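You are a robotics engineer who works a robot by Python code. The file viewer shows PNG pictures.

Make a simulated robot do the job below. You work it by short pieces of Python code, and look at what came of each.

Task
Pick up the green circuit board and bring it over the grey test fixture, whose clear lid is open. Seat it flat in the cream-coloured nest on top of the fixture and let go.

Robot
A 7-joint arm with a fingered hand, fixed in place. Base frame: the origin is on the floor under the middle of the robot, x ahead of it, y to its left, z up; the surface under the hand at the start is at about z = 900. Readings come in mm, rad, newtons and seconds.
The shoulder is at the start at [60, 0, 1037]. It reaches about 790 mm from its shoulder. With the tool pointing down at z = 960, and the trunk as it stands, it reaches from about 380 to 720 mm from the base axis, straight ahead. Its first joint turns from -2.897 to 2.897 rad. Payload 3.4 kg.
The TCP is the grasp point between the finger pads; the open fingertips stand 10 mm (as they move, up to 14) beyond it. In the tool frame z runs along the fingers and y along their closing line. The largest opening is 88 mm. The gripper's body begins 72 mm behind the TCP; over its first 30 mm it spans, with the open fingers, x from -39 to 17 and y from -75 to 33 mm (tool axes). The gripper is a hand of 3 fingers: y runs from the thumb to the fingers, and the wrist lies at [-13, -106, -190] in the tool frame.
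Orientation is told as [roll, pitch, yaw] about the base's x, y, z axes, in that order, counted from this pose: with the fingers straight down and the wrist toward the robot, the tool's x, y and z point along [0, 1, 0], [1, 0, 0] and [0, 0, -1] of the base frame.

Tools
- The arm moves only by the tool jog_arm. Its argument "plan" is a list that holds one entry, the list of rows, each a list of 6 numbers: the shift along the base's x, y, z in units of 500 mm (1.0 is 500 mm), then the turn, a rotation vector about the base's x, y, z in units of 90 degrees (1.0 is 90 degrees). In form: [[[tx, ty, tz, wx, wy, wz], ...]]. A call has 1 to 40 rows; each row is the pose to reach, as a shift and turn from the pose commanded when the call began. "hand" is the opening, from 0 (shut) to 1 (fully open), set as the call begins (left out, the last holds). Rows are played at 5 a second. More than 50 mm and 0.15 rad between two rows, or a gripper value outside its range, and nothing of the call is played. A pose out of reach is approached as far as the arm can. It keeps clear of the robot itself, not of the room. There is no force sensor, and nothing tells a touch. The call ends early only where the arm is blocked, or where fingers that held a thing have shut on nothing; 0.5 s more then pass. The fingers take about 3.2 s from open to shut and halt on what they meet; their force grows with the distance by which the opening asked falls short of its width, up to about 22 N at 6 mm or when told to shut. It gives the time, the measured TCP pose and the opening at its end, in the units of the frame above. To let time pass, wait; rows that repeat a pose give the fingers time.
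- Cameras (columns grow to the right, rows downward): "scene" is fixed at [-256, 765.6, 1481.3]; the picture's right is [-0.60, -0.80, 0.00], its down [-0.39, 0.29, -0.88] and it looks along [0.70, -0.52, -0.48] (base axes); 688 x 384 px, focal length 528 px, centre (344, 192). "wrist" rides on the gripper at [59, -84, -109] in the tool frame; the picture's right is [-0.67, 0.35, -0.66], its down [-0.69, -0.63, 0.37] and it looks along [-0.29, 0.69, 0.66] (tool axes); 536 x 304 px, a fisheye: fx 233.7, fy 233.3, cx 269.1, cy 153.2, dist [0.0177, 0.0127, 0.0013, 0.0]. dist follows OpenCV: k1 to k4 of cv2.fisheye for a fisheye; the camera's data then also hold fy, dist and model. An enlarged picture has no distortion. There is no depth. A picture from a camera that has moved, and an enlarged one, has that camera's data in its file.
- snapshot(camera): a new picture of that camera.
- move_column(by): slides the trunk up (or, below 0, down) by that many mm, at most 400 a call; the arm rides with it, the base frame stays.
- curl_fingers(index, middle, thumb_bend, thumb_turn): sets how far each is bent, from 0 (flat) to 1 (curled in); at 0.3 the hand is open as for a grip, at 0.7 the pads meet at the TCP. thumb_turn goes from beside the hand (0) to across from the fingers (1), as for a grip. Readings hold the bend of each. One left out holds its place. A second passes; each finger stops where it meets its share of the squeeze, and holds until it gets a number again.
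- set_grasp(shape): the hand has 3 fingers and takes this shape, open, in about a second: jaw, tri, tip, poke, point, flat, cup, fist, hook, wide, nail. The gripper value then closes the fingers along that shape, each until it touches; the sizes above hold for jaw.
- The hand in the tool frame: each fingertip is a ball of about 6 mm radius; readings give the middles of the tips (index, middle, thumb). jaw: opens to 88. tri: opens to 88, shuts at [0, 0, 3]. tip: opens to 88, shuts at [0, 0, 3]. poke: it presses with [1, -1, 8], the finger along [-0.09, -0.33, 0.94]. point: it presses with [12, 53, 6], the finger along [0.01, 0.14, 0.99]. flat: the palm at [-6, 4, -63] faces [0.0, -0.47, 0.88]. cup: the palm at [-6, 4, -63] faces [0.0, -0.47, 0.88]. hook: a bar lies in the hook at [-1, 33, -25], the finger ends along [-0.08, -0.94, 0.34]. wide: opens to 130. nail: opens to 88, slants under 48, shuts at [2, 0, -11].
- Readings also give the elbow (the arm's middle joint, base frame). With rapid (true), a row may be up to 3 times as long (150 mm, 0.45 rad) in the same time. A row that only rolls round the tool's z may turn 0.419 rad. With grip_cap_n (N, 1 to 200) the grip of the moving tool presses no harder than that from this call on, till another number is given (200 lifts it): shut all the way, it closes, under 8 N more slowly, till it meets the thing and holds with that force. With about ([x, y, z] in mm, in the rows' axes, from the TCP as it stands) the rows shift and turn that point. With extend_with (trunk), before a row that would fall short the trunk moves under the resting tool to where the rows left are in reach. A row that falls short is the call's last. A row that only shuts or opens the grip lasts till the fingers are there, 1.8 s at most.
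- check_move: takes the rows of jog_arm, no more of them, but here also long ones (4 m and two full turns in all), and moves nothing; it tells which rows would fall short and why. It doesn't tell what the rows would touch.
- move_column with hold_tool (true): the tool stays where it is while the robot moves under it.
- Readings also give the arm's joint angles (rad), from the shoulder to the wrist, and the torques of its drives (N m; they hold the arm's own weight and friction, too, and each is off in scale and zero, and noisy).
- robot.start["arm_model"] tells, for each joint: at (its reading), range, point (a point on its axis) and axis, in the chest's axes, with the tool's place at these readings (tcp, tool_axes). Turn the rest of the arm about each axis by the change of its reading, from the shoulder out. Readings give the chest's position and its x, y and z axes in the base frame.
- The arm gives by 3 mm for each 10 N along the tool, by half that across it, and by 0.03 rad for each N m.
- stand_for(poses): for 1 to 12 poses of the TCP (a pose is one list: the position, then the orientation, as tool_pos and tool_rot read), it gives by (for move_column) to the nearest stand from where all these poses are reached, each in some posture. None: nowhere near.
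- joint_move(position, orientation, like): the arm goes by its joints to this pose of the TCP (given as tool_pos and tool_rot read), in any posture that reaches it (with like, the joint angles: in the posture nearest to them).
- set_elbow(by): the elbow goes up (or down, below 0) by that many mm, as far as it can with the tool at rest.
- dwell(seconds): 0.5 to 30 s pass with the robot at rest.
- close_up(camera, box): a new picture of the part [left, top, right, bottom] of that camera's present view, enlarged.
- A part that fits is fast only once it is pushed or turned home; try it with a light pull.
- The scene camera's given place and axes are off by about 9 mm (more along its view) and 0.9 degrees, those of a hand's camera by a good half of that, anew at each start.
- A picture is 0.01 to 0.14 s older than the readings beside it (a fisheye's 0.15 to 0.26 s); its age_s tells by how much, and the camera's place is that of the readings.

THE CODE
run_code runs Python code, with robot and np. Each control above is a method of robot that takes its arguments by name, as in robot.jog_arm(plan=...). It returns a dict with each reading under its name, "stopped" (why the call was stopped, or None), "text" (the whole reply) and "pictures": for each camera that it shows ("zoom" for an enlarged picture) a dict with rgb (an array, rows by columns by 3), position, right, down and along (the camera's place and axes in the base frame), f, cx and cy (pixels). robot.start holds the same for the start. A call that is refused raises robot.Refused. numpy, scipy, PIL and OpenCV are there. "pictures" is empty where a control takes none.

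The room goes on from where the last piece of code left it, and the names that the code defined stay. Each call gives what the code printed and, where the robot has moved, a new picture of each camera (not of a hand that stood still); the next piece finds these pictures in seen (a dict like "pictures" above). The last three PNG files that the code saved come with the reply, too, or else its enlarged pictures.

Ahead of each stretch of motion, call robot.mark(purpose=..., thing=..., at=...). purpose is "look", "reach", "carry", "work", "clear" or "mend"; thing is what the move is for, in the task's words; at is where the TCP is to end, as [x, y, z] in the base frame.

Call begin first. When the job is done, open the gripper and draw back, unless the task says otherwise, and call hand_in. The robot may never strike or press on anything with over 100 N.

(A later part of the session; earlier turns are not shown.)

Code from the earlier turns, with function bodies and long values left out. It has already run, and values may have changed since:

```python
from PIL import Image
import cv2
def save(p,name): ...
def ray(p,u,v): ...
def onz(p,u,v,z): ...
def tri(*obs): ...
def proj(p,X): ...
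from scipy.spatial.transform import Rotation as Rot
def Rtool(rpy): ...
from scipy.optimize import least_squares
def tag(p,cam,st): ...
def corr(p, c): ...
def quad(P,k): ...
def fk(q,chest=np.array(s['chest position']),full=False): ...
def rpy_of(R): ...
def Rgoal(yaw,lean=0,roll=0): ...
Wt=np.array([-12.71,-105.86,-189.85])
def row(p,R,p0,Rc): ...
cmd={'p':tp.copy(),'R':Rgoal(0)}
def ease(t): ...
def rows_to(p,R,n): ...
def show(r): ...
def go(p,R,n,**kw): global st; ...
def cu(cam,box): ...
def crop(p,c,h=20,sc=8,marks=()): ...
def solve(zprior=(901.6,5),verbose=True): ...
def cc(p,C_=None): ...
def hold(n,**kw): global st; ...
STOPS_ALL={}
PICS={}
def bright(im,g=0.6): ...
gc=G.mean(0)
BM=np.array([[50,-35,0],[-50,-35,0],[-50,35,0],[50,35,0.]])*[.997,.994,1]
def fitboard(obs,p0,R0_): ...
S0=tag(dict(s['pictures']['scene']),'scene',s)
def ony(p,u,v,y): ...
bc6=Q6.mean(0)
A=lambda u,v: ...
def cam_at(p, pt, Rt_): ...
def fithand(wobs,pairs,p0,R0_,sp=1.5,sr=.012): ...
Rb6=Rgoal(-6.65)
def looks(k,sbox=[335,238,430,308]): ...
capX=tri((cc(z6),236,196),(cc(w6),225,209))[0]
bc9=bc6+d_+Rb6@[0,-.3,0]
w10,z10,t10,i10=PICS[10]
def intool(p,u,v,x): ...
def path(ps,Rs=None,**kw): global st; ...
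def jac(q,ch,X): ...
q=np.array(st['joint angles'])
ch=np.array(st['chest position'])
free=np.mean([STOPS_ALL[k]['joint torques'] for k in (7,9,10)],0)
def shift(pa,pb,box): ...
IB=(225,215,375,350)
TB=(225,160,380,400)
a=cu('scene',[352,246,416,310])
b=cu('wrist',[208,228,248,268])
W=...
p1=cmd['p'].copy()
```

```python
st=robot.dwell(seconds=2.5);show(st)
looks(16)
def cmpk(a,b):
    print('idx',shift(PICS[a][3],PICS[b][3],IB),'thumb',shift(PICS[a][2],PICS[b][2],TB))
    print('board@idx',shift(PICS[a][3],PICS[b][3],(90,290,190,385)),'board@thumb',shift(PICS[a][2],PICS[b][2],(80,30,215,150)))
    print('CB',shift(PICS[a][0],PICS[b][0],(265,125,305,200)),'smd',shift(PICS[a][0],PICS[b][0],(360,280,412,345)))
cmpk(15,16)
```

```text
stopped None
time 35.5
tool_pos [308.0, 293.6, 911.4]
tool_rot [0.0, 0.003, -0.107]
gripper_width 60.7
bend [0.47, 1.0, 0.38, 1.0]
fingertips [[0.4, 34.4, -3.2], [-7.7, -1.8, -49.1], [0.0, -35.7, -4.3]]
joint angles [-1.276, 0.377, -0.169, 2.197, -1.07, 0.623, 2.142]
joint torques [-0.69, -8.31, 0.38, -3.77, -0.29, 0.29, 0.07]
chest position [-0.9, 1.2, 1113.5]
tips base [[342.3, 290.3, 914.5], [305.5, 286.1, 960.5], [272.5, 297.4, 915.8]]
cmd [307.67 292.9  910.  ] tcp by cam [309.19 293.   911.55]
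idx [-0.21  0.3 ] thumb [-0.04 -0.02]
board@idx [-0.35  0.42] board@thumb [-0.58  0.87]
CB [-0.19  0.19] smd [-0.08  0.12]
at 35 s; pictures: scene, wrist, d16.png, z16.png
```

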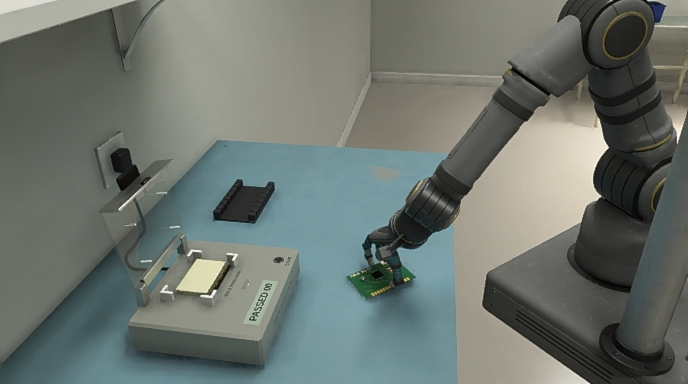

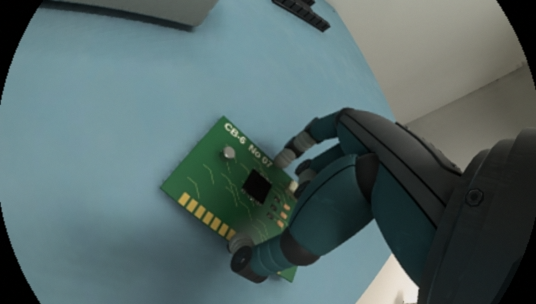

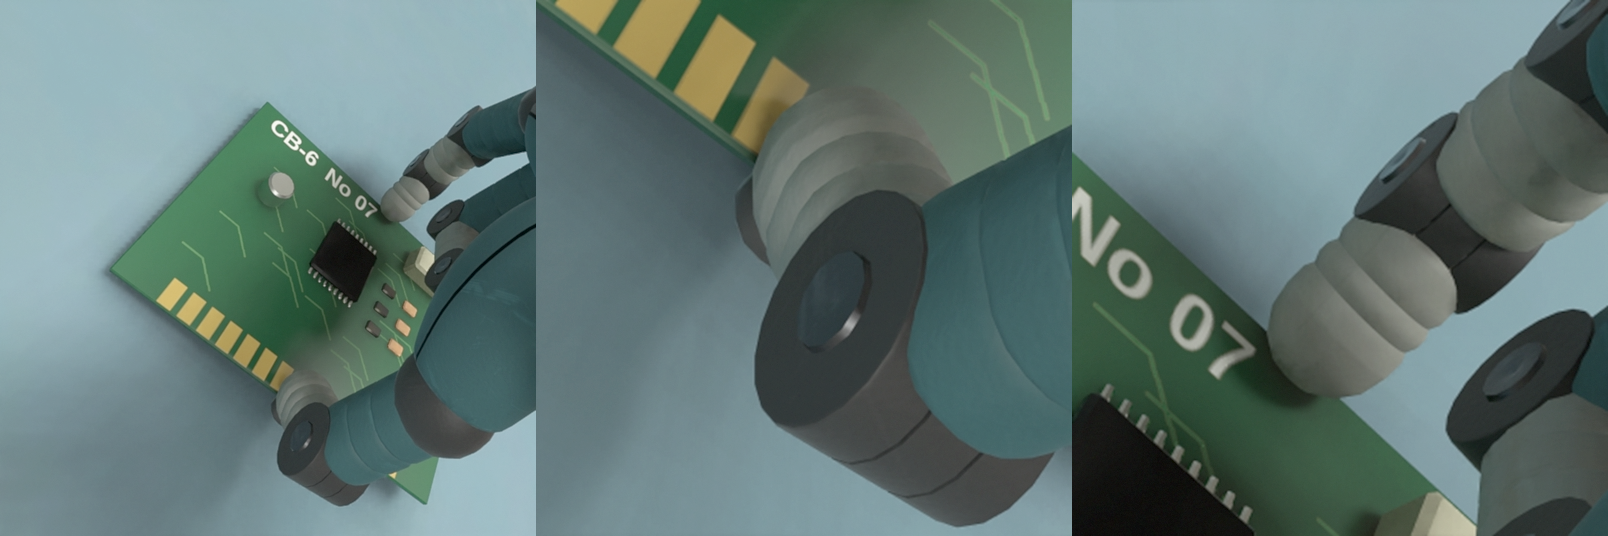

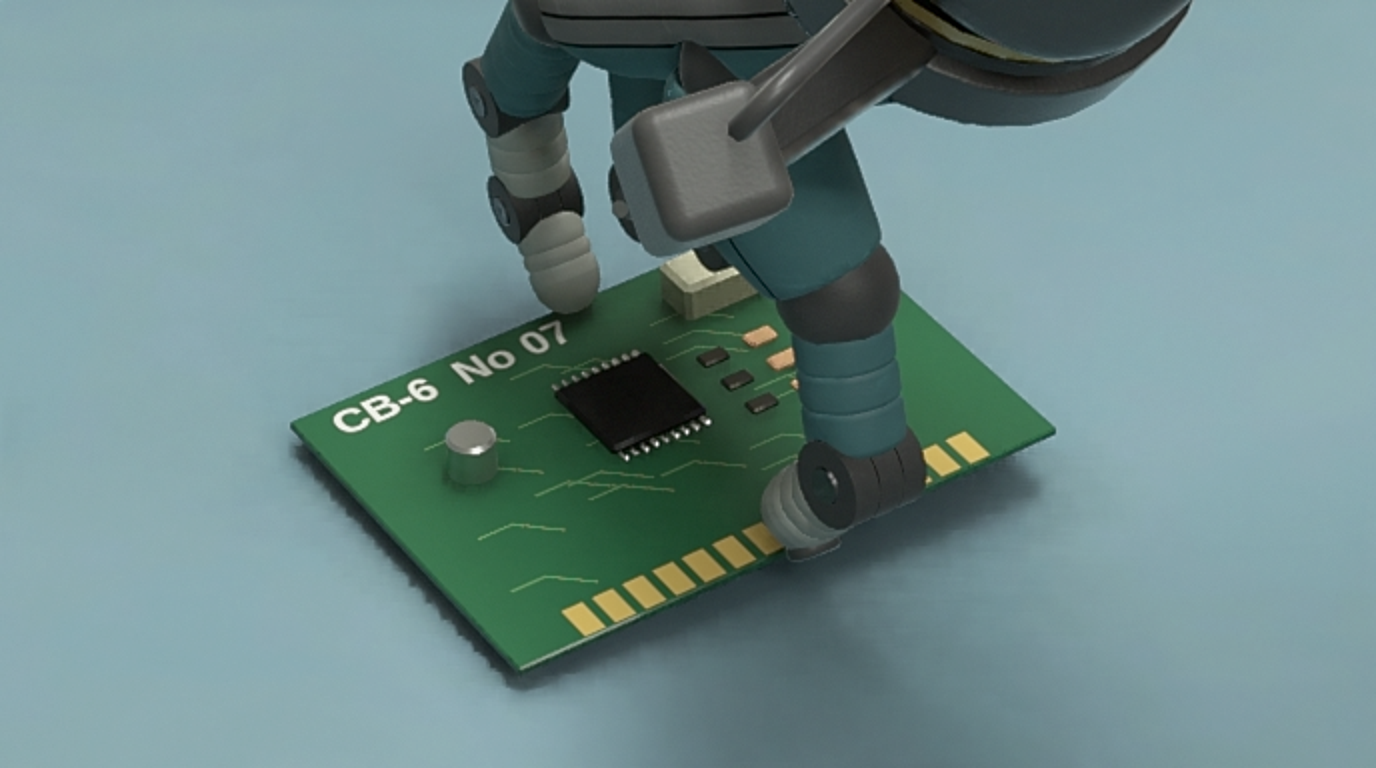

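```python
w16,z16,_,_=PICS[16]
cz16={0:(521/2,667/2),1:(1056/2,429/2),3:(290/2,424/2)};cw16={0:(111,269),1:(428,503),3:(268,102)}
Image.fromarray(np.vstack([np.hstack([crop(z16,np.array(q)-.5,16,8,[np.array(q)-.5]) for q in cz16.values()]),np.hstack([crop(w16,q,16,8,[q]) for q in cw16.values()])])).save('c.png')
capB=(capX-bc6)@Rb6;print(capB)
def fit_in_hand(p,feats,x0=np.array([0,0,3.,0,0,0])):
    cam=cam_at(p,np.zeros(3),np.eye(3))
    def f(x):
        R=Rot.from_rotvec(x[3:]).as_matrix()
        return np.concatenate([proj(cam,x[:3]+R@X)-uv for X,uv in feats]+[[(x[3]-0)/.01]])
    so=least_squares(f,x0,x_scale='jac');print('board in hand',so.x[:3],np.degrees(so.x[3:]),'res',so.fun);return so.x
xh=fit_in_hand(w16,[(BM[i],np.array(cw16[i])+.5) for i in cw16]+[(capB,np.array([281.5,185.5]))])
fitboard([(z16,i,np.array(cz16[i])) for i in cz16]+[(w16,i,np.array(cw16[i])+.5) for i in cw16],cmd['p'],cmd['R'])
Rbh=Rot.from_rotvec(xh[3:]).as_matrix()
Rn=Rgoal(44.75)
Rplace=Rn@Rbh.T;pplace=np.array([gc[0],gc[1],969.5+1.6])-Rplace@xh[:3]
print(pplace,np.degrees(rpy_of(Rplace)))
shp=fk(np.array(st['joint angles']),np.array(st['chest position']),full=True)[2][1]
print([np.linalg.norm(pplace+[0,0,h]+Rplace@Wt-shp) for h in (0,12,25)])
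def mj(t): t=np.clip(t,0,1);return t**3*(10-15*t+6*t*t)
def sm(t): return ease(np.clip(t,0,1))
n=20;pa=cmd['p'].copy();pb=pplace+[-.8,-.5,13.5];wv=Rot.from_matrix(Rplace@cmd['R'].T).as_rotvec()
PS=[];RS=[]
for i in range(n):
    t=(i+1)/n;p=pa+(pb-pa)*sm((t-.15)/.85);ztop=pplace[2]+27
    p[2]=pa[2]+(ztop-pa[2])*sm(t/.45)+(pb[2]-ztop)*sm((t-.75)/.25)
    R=Rot.from_rotvec(wv*sm((t-.12)/.78)).as_matrix()@cmd['R'];PS.append(p);RS.append(R)
    cs=p+(xh[:3]+BM@Rbh.T)@R.T;cn=(cs-gc)@Rn
    print(i,p,'low %.1f'%(cs[:,2].min()-1.6),'ymax %.1f'%cn[:,1].max())
print(robot.check_move(plan=[[list(map(float,row(p,R,cmd['p'],cmd['R']))) for p,R in zip(PS,RS)]])['text'])
# wall and shelf
wa,wb_=onz(cc(S0),218,140,899.4),onz(cc(S0),0,366,899.4);yw=np.mean([((v-gc)@Rn)[1] for v in (wa,wb_)]);print('wall y',yw,'bracket',ony(S0,127,70,yw),ony(S0,114,8,yw))
```

```text
[31.95  8.   -6.84]
board in hand [ 0.77 -0.12  3.37] [-0.3  -4.04 -0.16] res [ 0.17 -0.28  0.02  0.15 -0.69 -0.07  0.36  0.26 -0.53]
board in frame [0.41 1.64 3.11] [-0.4  -4.13 -0.23] res 3.4279610339459055
[415.66 569.54 974.4 ] [ 4.04  0.31 44.6 ]
[np.float64(565.6101852640687), np.float64(566.7883127982099), np.float64(568.3478487648894)]
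0 [307.67 292.9  912.76] low 904.2 ymax -210.3
1 [307.67 292.9  920.69] low 912.2 ymax -210.3
2 [307.67 292.9  932.85] low 924.3 ymax -210.3
3 [308.59 295.25 947.77] low 939.3 ymax -208.1
4 [311.29 302.22 963.64] low 955.4 ymax -201.5
5 [315.7  313.58 978.55] low 970.4 ymax -190.9
6 [321.66 328.94 990.71] low 982.8 ymax -176.8
7 [328.97 347.77 998.65] low 991.0 ymax -159.7
8 [ 337.38  369.43 1001.4 ] low 994.0 ymax -140.4
9 [ 346.6   393.19 1001.4 ] low 994.4 ymax -119.5
10 [ 356.32  418.23 1001.4 ] low 994.8 ymax -97.8
11 [ 366.21  443.71 1001.4 ] low 995.1 ymax -76.0
12 [ 375.94  468.76 1001.4 ] low 995.5 ymax -54.7
13 [ 385.16  492.51 1001.4 ] low 995.8 ymax -34.5
14 [ 393.57  514.18 1001.4 ] low 996.1 ymax -16.0
15 [ 400.88  533.01 1000.11] low 995.0 ymax 0.3
16 [406.84 548.36 996.74] low 991.8 ymax 14.1
17 [411.24 559.72 992.57] low 987.7 ymax 24.7
18 [413.95 566.69 989.19] low 984.3 ymax 31.6
19 [414.86 569.04 987.9 ] low 983.0 ymax 33.9
every row is in reach
fingertips at the last pose, as now bent (base frame): [[441.0, 594.0, 992.0], [421.0, 560.0, 1038.0], [391.0, 544.0, 993.0]]
wall y 249.70938710099915 bracket [ 808.49  527.76 1200.89] [ 808.48  527.78 1315.63]
at 35 s; pictures: scene, wrist, c.png
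```

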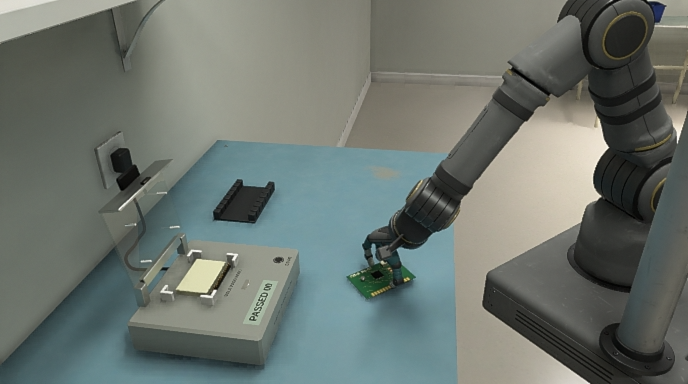

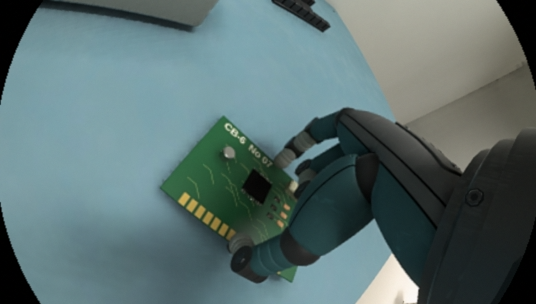

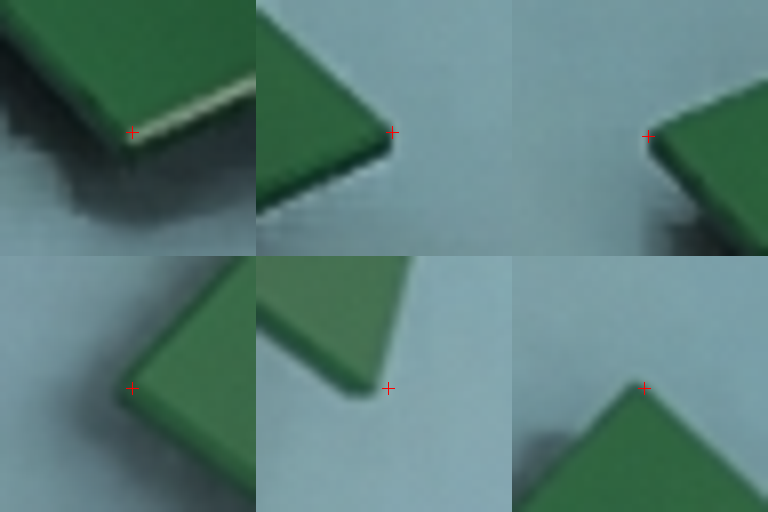

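```python
def ik(q,p,R,ch):
    for _ in range(30):
        p0,Rq=fk(q,ch);e=np.r_[(p-p0)/300,Rot.from_matrix(R@Rq.T).as_rotvec()]
        if np.abs(e).max()<1e-4: break
        J=[]
        for i in range(7):
            q2=q.copy();q2[i]+=1e-4;p2,R2=fk(q2,ch);J.append(np.r_[(p2-p0)/300,Rot.from_matrix(R2@Rq.T).as_rotvec()]/1e-4)
        q=q+np.linalg.pinv(np.array(J).T)@e
    return q
qq=np.array(st['joint angles']);QS=[qq]
for p,R in zip(PS,RS): qq=ik(qq,p,R,np.array(st['chest position']));QS.append(qq)
QS=np.array(QS);print(QS[::2]);dq=np.abs(np.diff(QS,axis=0)).max(0);print(dq)
if dq.max()<0.3:
    robot.mark(purpose='carry',thing='green circuit board',at=[float(v) for v in pplace])
    r=path(PS,RS)
    looks(17,[145,235,255,320]);cmpk(16,17)
    w17=cu('wrist',[125,85,335,295]);w17['stop']=17
    Image.fromarray(w17['rgb']).resize((1072,1072),Image.BICUBIC).save('w17.png')
```

```text
[[-1.28  0.38 -0.17  2.2  -1.07  0.62  2.14]
 [-1.27  0.35 -0.16  2.2  -1.04  0.65  2.1 ]
 [-1.25  0.27 -0.14  2.19 -0.98  0.69  1.99]
 [-1.22  0.21 -0.12  2.13 -0.91  0.69  1.8 ]
 [-1.17  0.24 -0.1   2.01 -0.84  0.65  1.57]
 [-1.1   0.35 -0.05  1.84 -0.75  0.56  1.32]
 [-0.99  0.5   0.05  1.62 -0.63  0.52  1.03]
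 [-0.89  0.68  0.19  1.35 -0.54  0.56  0.76]
 [-0.85  0.88  0.28  1.04 -0.5   0.65  0.56]
 [-0.88  1.06  0.32  0.75 -0.49  0.74  0.46]
 [-0.91  1.15  0.33  0.6  -0.49  0.8   0.42]]
[0.06 0.1  0.07 0.16 0.06 0.05 0.15]
stopped None
time 39.9
tool_pos [416.8, 570.2, 988.4]
tool_rot [0.07, 0.007, 0.782]
gripper_width 60.7
bend [0.46, 1.0, 0.38, 1.0]
fingertips [[0.4, 34.4, -3.2], [-6.8, -0.8, -50.2], [0.0, -35.7, -4.3]]
joint angles [-0.902, 1.155, 0.339, 0.583, -0.487, 0.81, 0.41]
joint torques [-1.02, -14.49, 1.72, -5.74, -0.18, -0.48, 0.09]
chest position [-1.3, 2.2, 1113.1]
tips base [[441.1, 594.6, 991.4], [423.7, 562.6, 1038.0], [391.7, 544.9, 992.9]]
cmd [414.86 569.04 987.9 ] tcp by cam [416.44 569.69 988.76]
idx [-2.39 -0.92] thumb [1.31 3.23]
board@idx [ 0.23 -1.44] board@thumb [ 4.63 -3.39]
CB [-0.04 -0.05] smd [ 0.25 -1.17]
at 40 s; pictures: scene, wrist, d17.png, z17.png, w17.png
```

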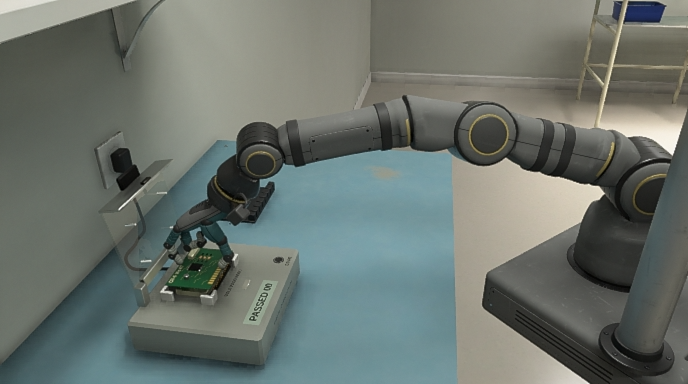

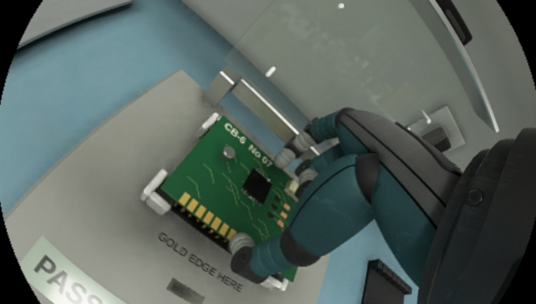

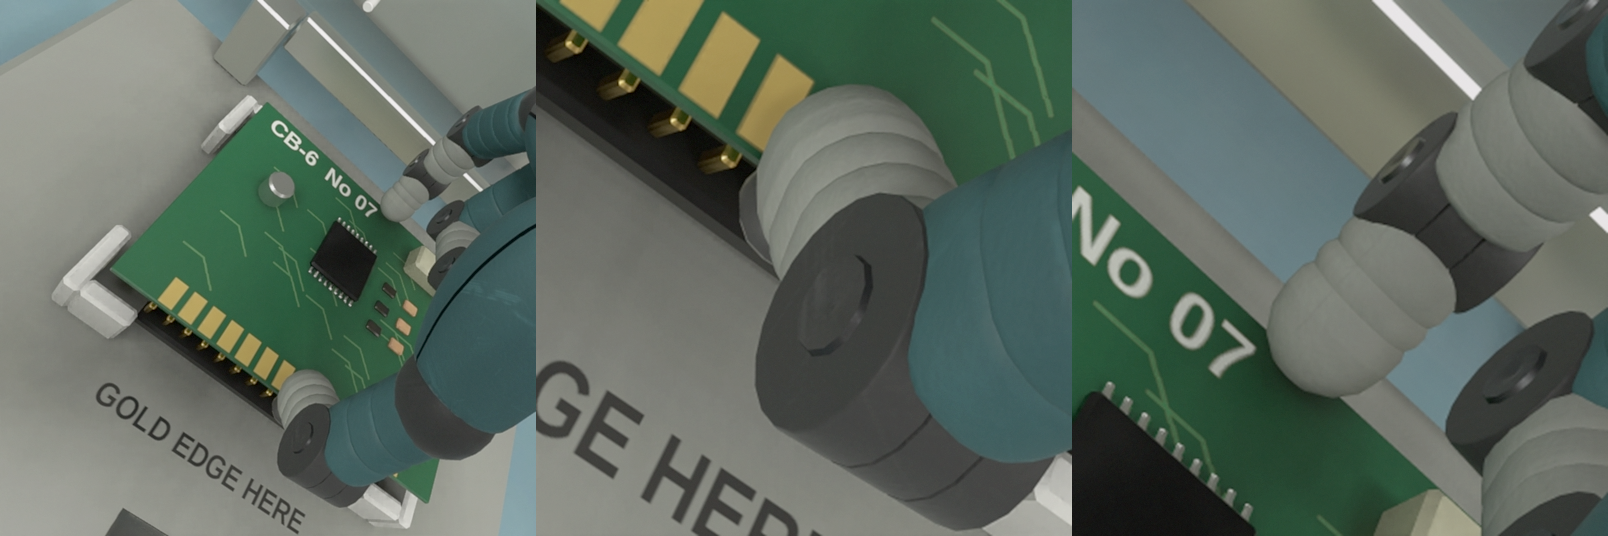

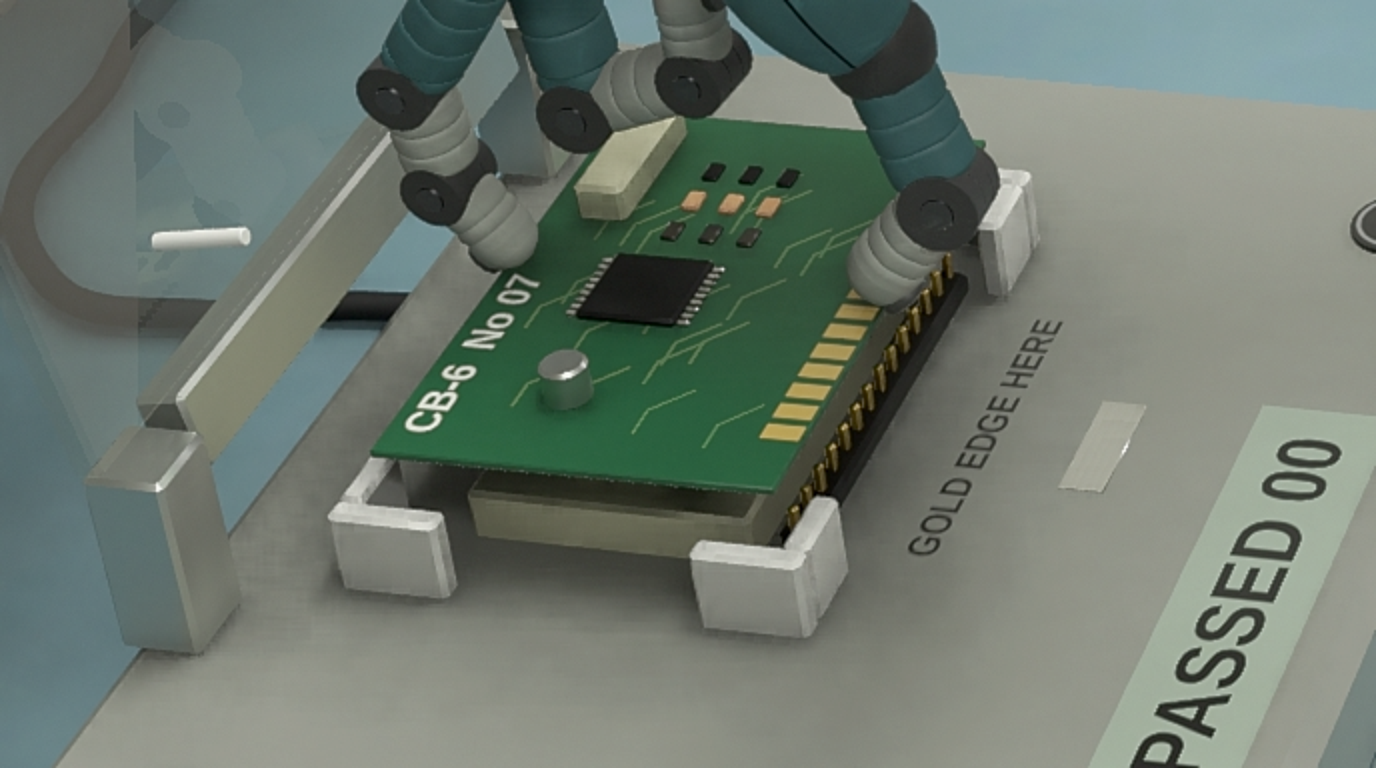

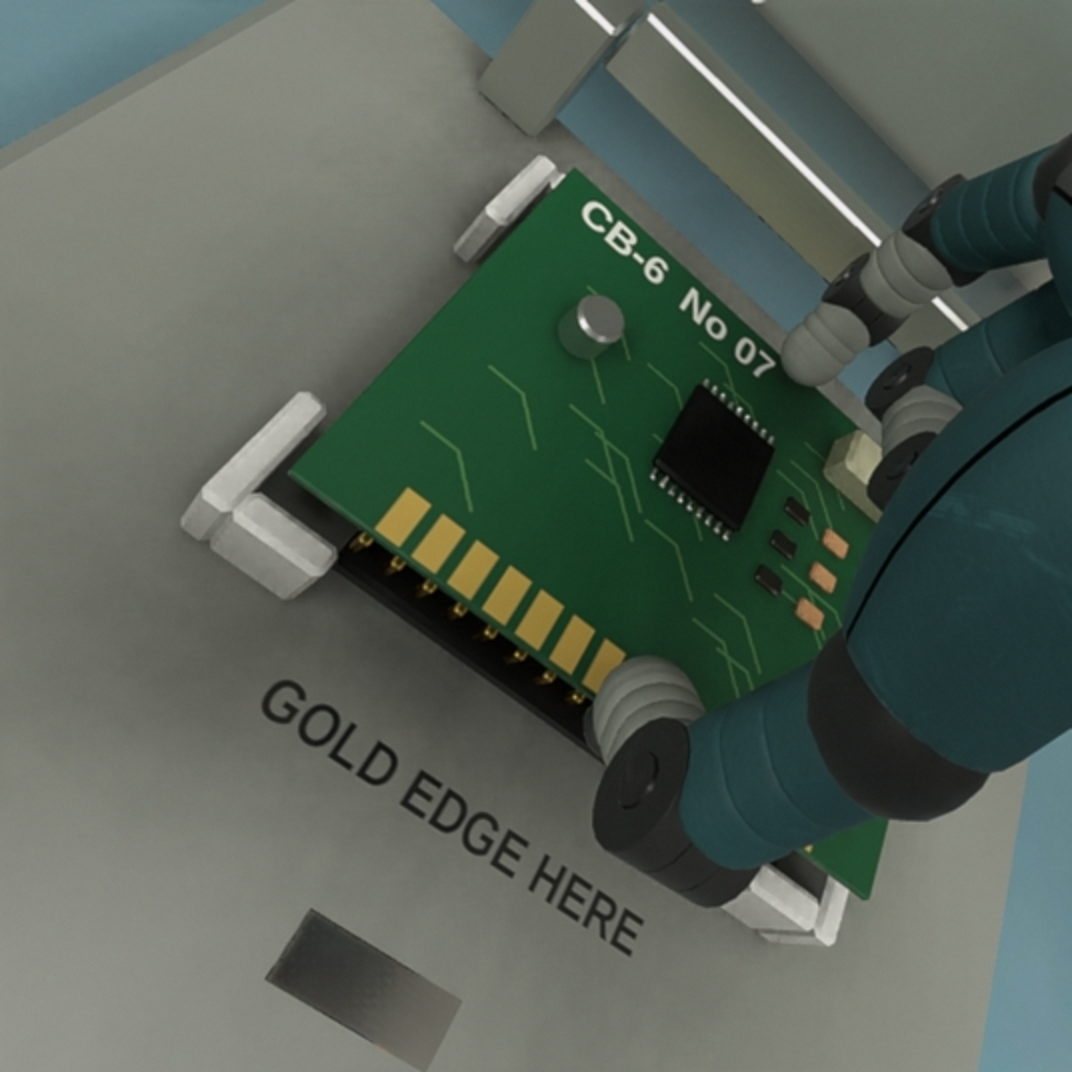

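```python
GM=np.array([[sx*a,sy*b,0] for sx,sy in ((1,1),(1,-1),(-1,-1),(-1,1)) for a,b in ((53.5,40.05),(53.5,22.5),(50.45,38.8),(38.4,38.8))])
GW=gc+GM@Rn.T
g17={0:(545,161),1:(499,212),4:(217,497),5:(311,400),6:(246,503),7:(329,557),8:(829,935),10:(812,912)}
ph,Rh=fithand([(w17,GW[i],np.array(v)/2) for i,v in g17.items()],[],cmd['p'],cmd['R'],sp=3)
z17=PICS[17][1];wc=cam_at(w17,ph,Rh)
cw17={0:(291.5/2,472.5/2),1:(869/2,896/2),3:(574/2,168/2)};cz17={0:(773/2,488/2),1:(985/2,140/2),3:(371/2,452/2)}
def fitb(obs):
    def f(x):
        R=Rn@Rot.from_rotvec(x[3:]).as_matrix()
        return np.concatenate([proj(c,gc+Rn@x[:3]+R@X)-uv for c,X,uv in obs])
    so=least_squares(f,np.zeros(6),x_scale='jac');print('board in nest frame',so.x[:3],np.degrees(so.x[3:]),'res',so.fun);return so.x
xb=fitb([(wc,BM[i],np.array(v)) for i,v in cw17.items()]+[(cc(z17),BM[i],np.array(v)) for i,v in cz17.items()]+[(wc,capB,np.array([600.5,317.5])/2),(cc(z17),capB,np.array([563,365])/2)])
fitb([(wc,BM[i],np.array(v)) for i,v in cw17.items()]+[(wc,capB,np.array([600.5,317.5])/2)])
for i in cw17: X,e=tri((wc,*cw17[i]),(cc(z17),*cz17[i]));print(i,(X-gc)@Rn,e)
def overlay(p,c,sc=3):
    a=np.array(Image.fromarray(p['rgb']).resize((p['rgb'].shape[1]*sc,p['rgb'].shape[0]*sc),Image.BICUBIC))
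    def poly(Xs,col): cv2.polylines(a,[np.array([(proj(c,X)*sc-.5)*16 for X in Xs]).astype(np.int32)],True,col,1,cv2.LINE_AA,4)
    for hx,hy in ((51.6,36.8),(55.4,40.7)): poly([gc+Rn@[sx*hx,sy*hy,.7] for sx,sy in ((1,1),(1,-1),(-1,-1),(-1,1))],(255,0,0))
    R=Rn@Rot.from_rotvec(xb[3:]).as_matrix();poly([gc+Rn@xb[:3]+R@X for X in BM],(255,255,0))
    return a
Image.fromarray(overlay(w17,wc)[200:1450,230:1380]).save('o1.png');Image.fromarray(overlay(z17,cc(z17))[120:1000,450:1620]).save('o2.png')
```

```text
hand offset [ 0.15 -1.52  2.31] [-0.02 -0.05 -0.01] res [ 1.21 -0.27 -1.57  0.74  0.15 -0.56  1.39 -1.14 -0.07  0.01 -1.3   1.56
 -0.92 -0.95  1.29  0.63  0.05 -0.51  0.77 -0.03 -0.07 -0.01]
board in nest frame [-0.8  -0.63 -9.45] [ 0.33 -0.26 -0.13] res [ 1.31 -2.33 -0.72 -2.94 -0.26  0.15  1.21  1.27  2.23 -1.21  1.55 -0.77
 -0.39  0.12  2.02 -0.03]
board in nest frame [ -0.84  -1.47 -10.33] [ 0.06 -0.06 -0.24] res [-0.05 -0.28  0.13 -0.08 -0.   -0.35 -0.07  0.76]
0 [ 48.92 -35.73  -9.78] [0.55, 0.55]
1 [-52.36 -34.51  -8.24] [0.77, 0.77]
3 [49.11 34.63 -8.62] [0.03, 0.03]
at 40 s; pictures: o1.png, o2.png
```

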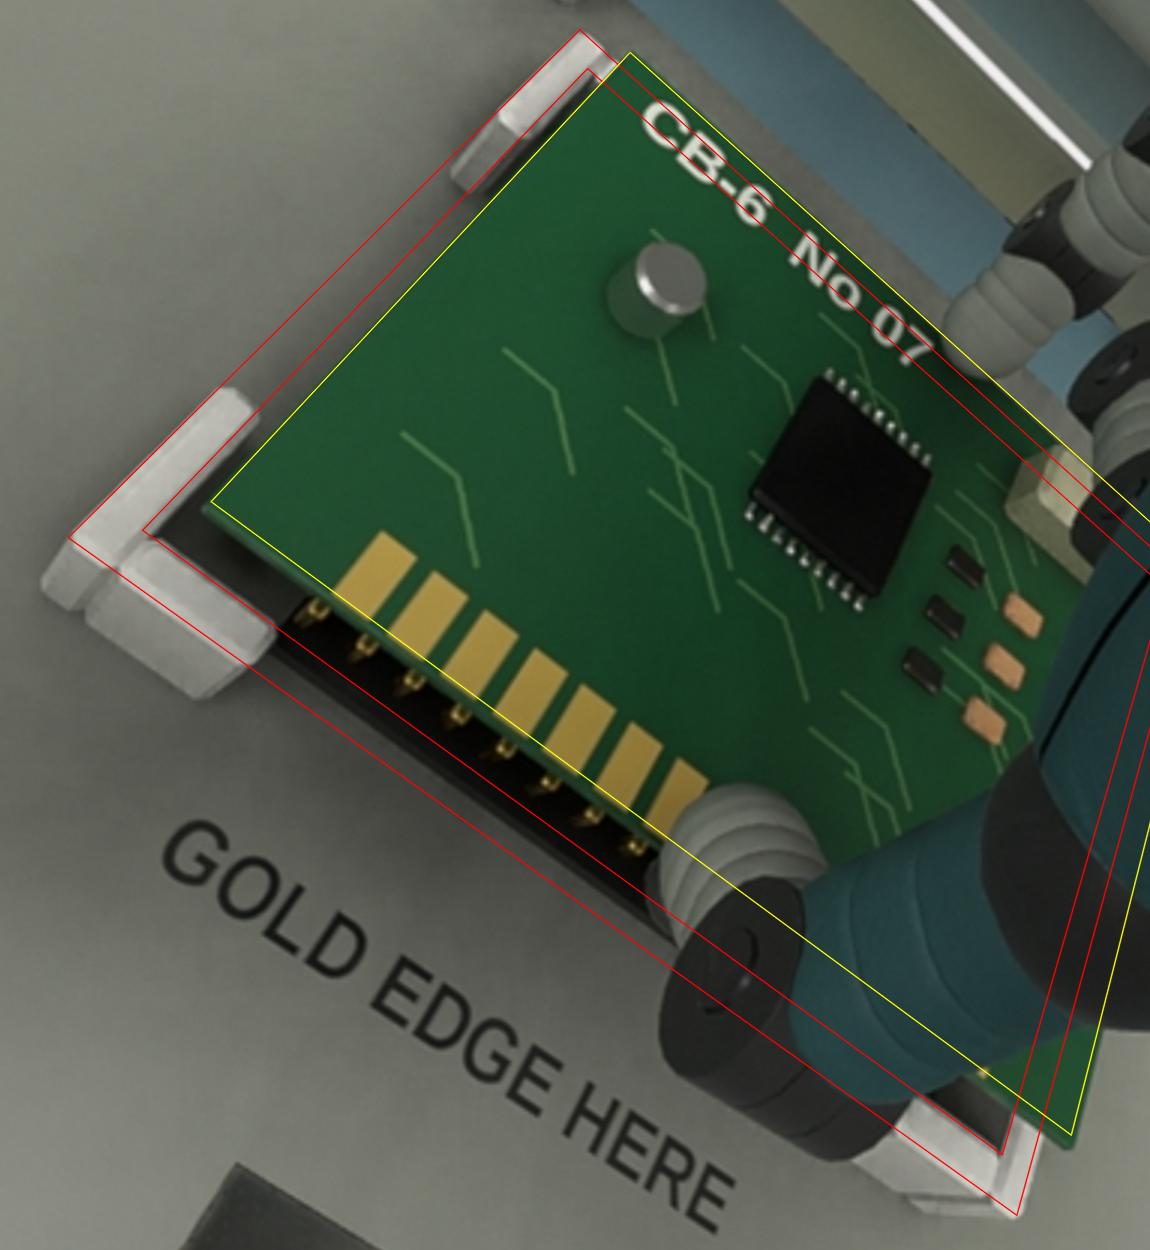

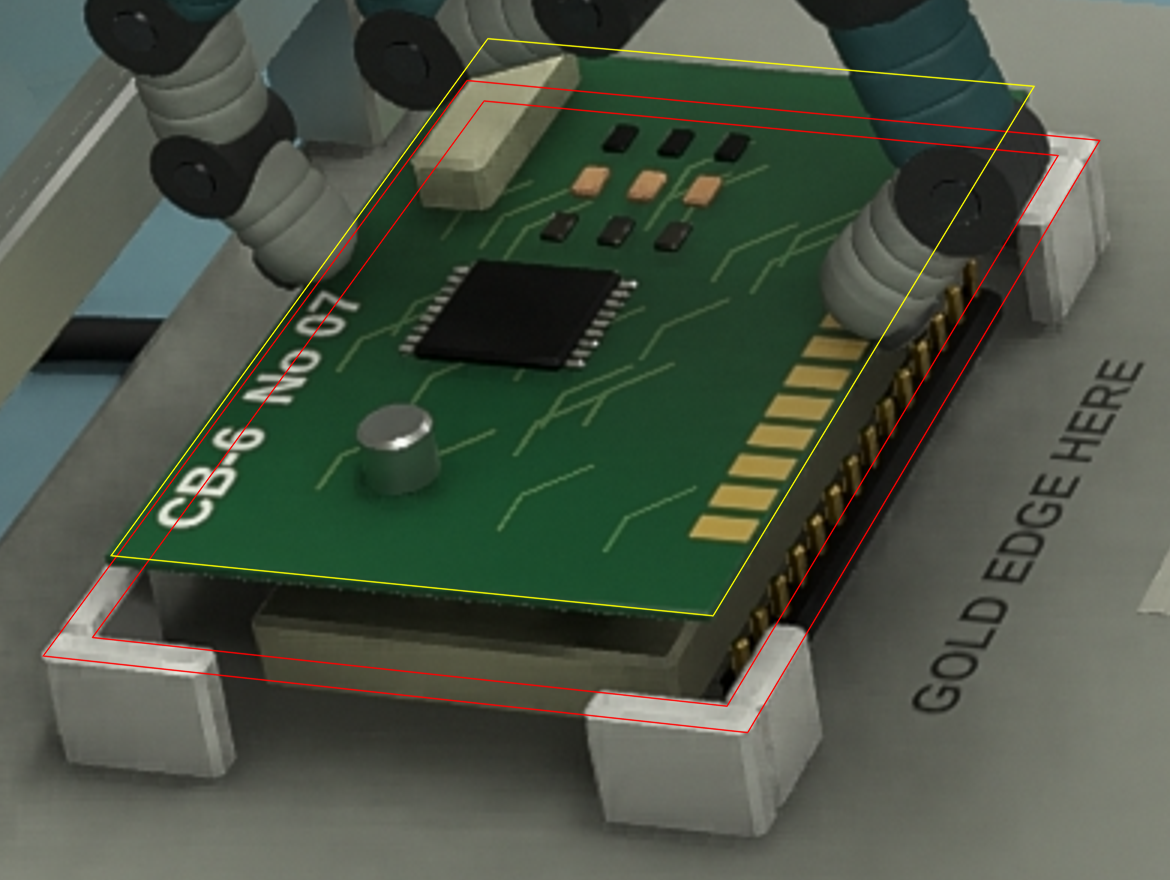

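```python
def joint(w,z,gobs,bw_,bz_,p0,R0_):
    def f(x):
        wc=cam_at(w,p0+x[6:9],Rot.from_rotvec(x[9:12]).as_matrix()@R0_);R=Rn@Rot.from_rotvec(x[3:6]).as_matrix();zc=cc(z)
        r=[(proj(wc,X)-uv)/1.5 for X,uv in gobs]
        r+=[(proj(wc,gc+Rn@x[:3]+R@X*(1+x[12]))-uv)/.7 for X,uv in bw_]+[(proj(zc,gc+Rn@x[:3]+R@X*(1+x[12]))-uv)/.8 for X,uv in bz_]
        r+=[x[6:9]/3,x[9:12]/.008,[x[12]/.005]]
        return np.concatenate(r)
    so=least_squares(f,np.zeros(13),x_scale='jac');x=so.x;sd=np.sqrt(np.diag(np.linalg.inv(so.jac.T@so.jac)))
    print('board',x[:3],np.degrees(x[3:6]),'sd',sd[:3],'hand',x[6:9],np.degrees(x[9:12]),'scale %.4f'%x[12],'\nres',so.fun);return x
xj=joint(w17,z17,[(GW[i],np.array(v)/2) for i,v in g17.items()],[(BM[i],np.array(v)) for i,v in cw17.items()]+[(capB,np.array([600.5,317.5])/2)],[(BM[i],np.array(v)) for i,v in cz17.items()]+[(capB,np.array([563,365])/2)],cmd['p'],cmd['R'])
```

```text
board [-0.96 -0.2  -9.03] [ 0.65  0.27 -0.41] sd [0.25 0.19 0.3 ] hand [ 0.48 -1.02  1.91] [-0.19  0.34  0.11] scale 0.0057 
res [ 1.4  -0.08 -1.01  0.88 -0.49  0.45  0.78 -0.2  -0.63  0.91 -1.57  2.2
 -0.64  0.78  1.13  2.01  0.9  -1.45 -0.29 -1.63 -0.12 -0.7   0.07  0.59
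  1.47  0.78  2.2  -0.91  0.12  0.09  1.3   0.25  0.16 -0.34  0.64 -0.41
  0.73  0.24  1.14]
at 40 s; pictures: none, as the robot has not moved
```

```python
pa=cmd['p'].copy();pb=pa+Rn@[.9,.35,14.6];Ra=cmd['R']
robot.mark(purpose='carry',thing='green circuit board',at=[float(v) for v in pb])
n=7;PS=[];RS=[]
for i in range(n):
    t=(i+1)/n;p=pa+(pb-pa)*sm(t/.3);p[2]=pa[2]+(pb[2]-pa[2])*sm(t);PS.append(p);RS.append(Rot.from_rotvec([0,0,np.radians(-.2)*sm(t/.3)]).as_matrix()@Ra)
r=path(PS,RS)
looks(18,[145,235,255,320]);cmpk(17,18)
w18=cu('wrist',[125,85,335,295]);w18['stop']=18
Image.fromarray(w18['rgb']).resize((1072,1072),Image.BICUBIC).save('w18.png')
```

```text
stopped None
time 41.5
tool_pos [413.3, 570.8, 977.7]
tool_rot [0.07, 0.007, 0.774]
gripper_width 60.5
bend [0.46, 1.0, 0.38, 1.0]
fingertips [[0.4, 34.4, -3.2], [-6.8, -0.8, -50.2], [0.0, -35.7, -4.3]]
joint angles [-0.908, 1.162, 0.325, 0.609, -0.494, 0.778, 0.438]
joint torques [-0.39, -12.2, 1.79, -4.13, -0.1, -0.04, -0.03]
chest position [-1.5, 2.0, 1113.2]
tips base [[437.8, 595.0, 980.7], [420.2, 563.1, 1027.3], [388.0, 545.7, 982.2]]
cmd [414.48 569.93 973.3 ] tcp by cam [415.61 570.23 976.06]
idx [-0.11  0.17] thumb [-0.4  -0.35]
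board@idx [ 4.49 -1.6 ] board@thumb [ 5.36 -1.78]
CB [ 4.06 -3.05] smd [-1.75  0.82]
at 41 s; pictures: scene, wrist, d18.png, z18.png, w18.png
```

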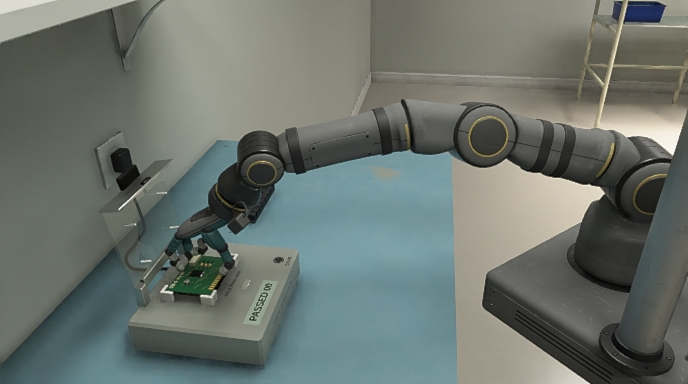

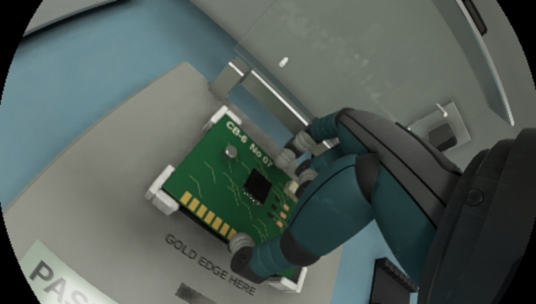

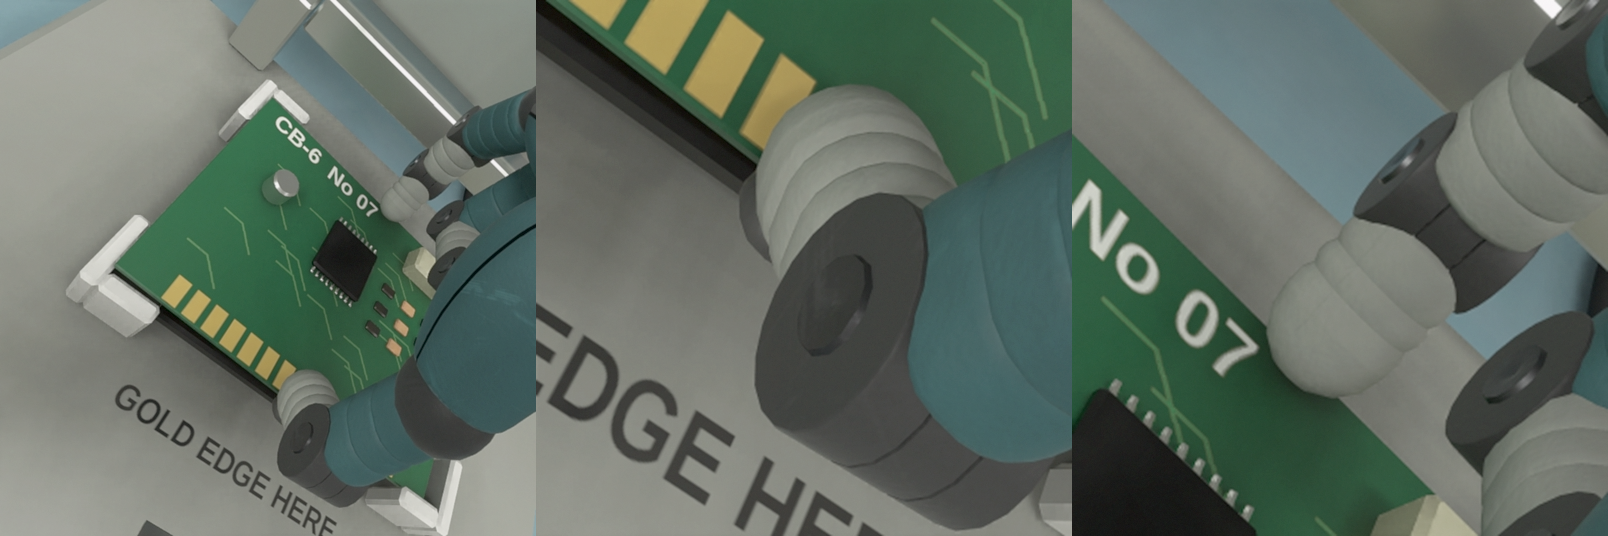

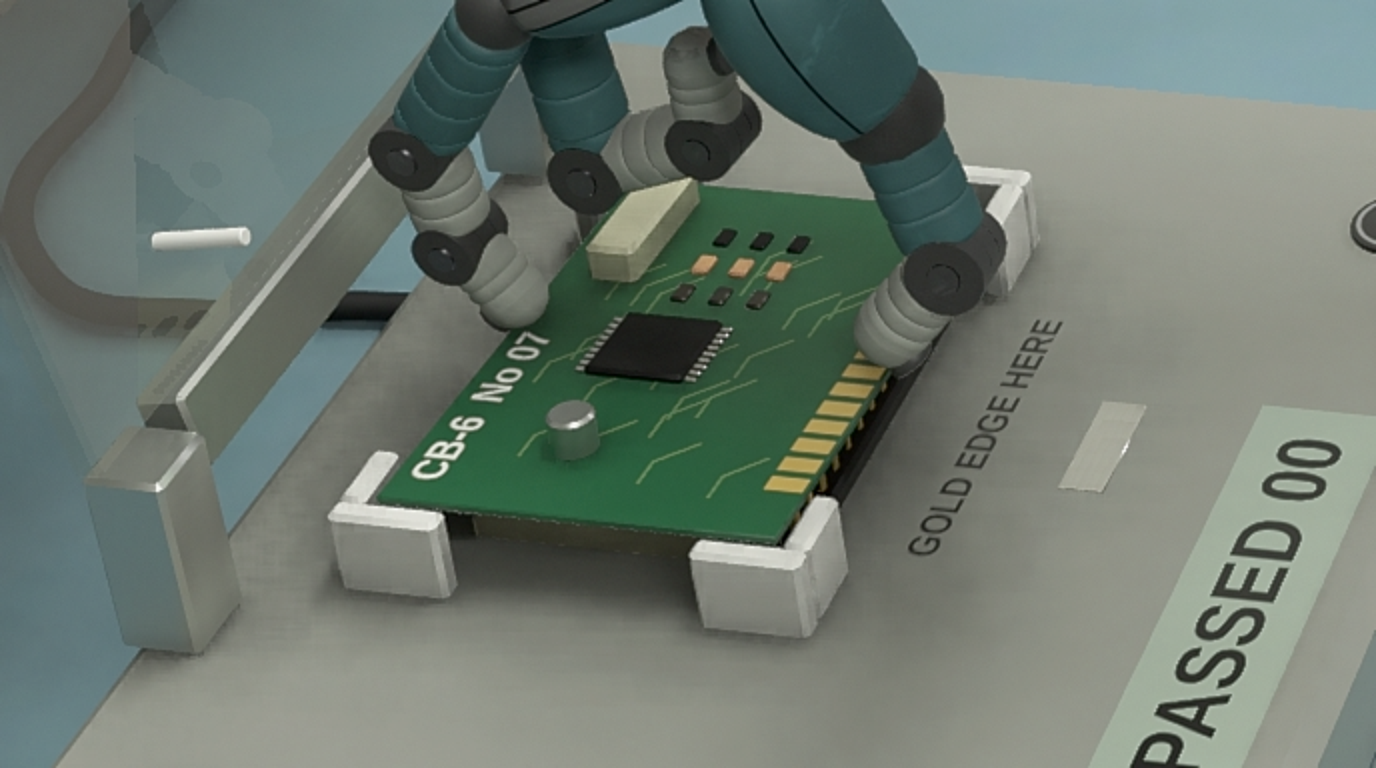

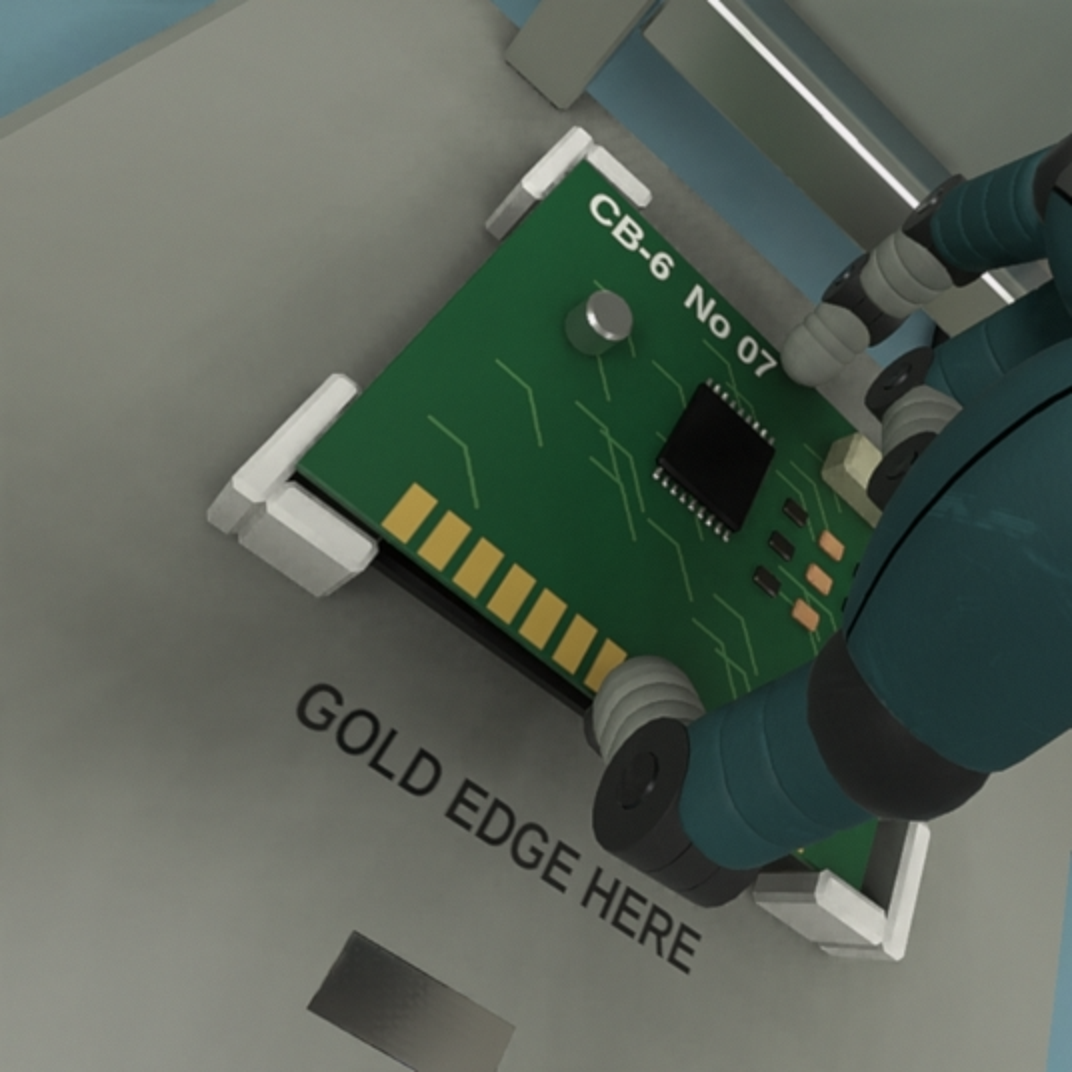

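```python
z18=PICS[18][1]
g18={0:(582,133),1:(534,186),2:(597,152),3:(643,196),4:(250,488),5:(346,382),6:(281,494),7:(368,557),8:(897,948),9:(921,827),10:(881,928),11:(825,880)}
cw18={0:(301/2,467/2),3:(586/2,162/2)};cz18={0:(779/2,540/2),3:(379/2,497/2)}
zz=cu('scene',[152,252,232,312]);zz['stop']=18
Image.fromarray(bright(zz['rgb'][190:384,120:540],.8)).resize((420*4,194*4),Image.BICUBIC).save('c.png')
wa=cu('wrist',[138,158,198,218]);wb_=cu('wrist',[198,98,248,148]);wc_=cu('wrist',[262,248,316,302])
Image.fromarray(bright(np.hstack([wa['rgb'],wb_['rgb'],wc_['rgb']]),.8)).save('d.png')
smd=[(onz(cc(z10),u/2,v/2,901.7)-bc9)@Rb6 for u,v in ((769,381),(792,404))];print(smd)
xj=joint(w18,z18,[(GW[i],np.array(v)/2) for i,v in g18.items()],[(BM[i],np.array(v)) for i,v in cw18.items()]+[(capB,np.array([608.5,313.5])/2),(smd[0],np.array([832.5,545])/2),(smd[1],np.array([820,578])/2)],[(BM[i],np.array(v)) for i,v in cz18.items()]+[(capB,np.array([571,415.5])/2),(smd[0],np.array([705,264])/2),(smd[1],np.array([742,266.5])/2)],cmd['p']+[0,0,3],cmd['R'])
R=Rot.from_rotvec(xj[3:6]).as_matrix();print(xj[:3]+BM@R.T)
q=np.array(st['joint angles']);J=jac(q,np.array(st['chest position']),np.array([415,570,972.]));dt=np.array(st['joint torques'])-STOPS_ALL[17]['joint torques']
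F=np.linalg.lstsq(-J*W[:,None],dt*W,rcond=None)[0];print('force on hand (nest frame)',F@Rn)
```

```text
[array([-23.65,   9.72,  -0.75]), array([-23.55,   2.82,  -0.75])]
board [ 0.94 -0.76  1.99] [0.22 3.08 0.27] sd [0.22 0.17 0.25] hand [-0.33 -0.32  1.39] [-0.    0.08 -0.22] scale -0.0006 
res [ 0.99 -0.01 -0.44  0.67 -0.64 -0.99  1.5   0.31  0.01 -0.82  1.35 -0.58
 -0.2  -0.18 -0.55 -0.56 -0.45 -0.17  0.92 -1.49  0.68 -0.26 -0.65  1.34
 -0.53 -0.36 -1.67 -0.87  1.11  2.83  0.04 -0.02 -0.04 -0.15 -1.56 -0.3
 -0.7  -0.32  0.79  0.01 -0.08 -0.72 -0.46  0.17 -0.11 -0.11  0.46 -0.
  0.16 -0.48 -0.12]
[[ 50.87 -35.31  -0.82]
 [-48.68 -35.79   4.54]
 [-49.    33.79   4.81]
 [ 50.56  34.27  -0.55]]
force on hand (nest frame) [ 0.35  0.43 -3.46]
at 41 s; pictures: c.png, d.png
```

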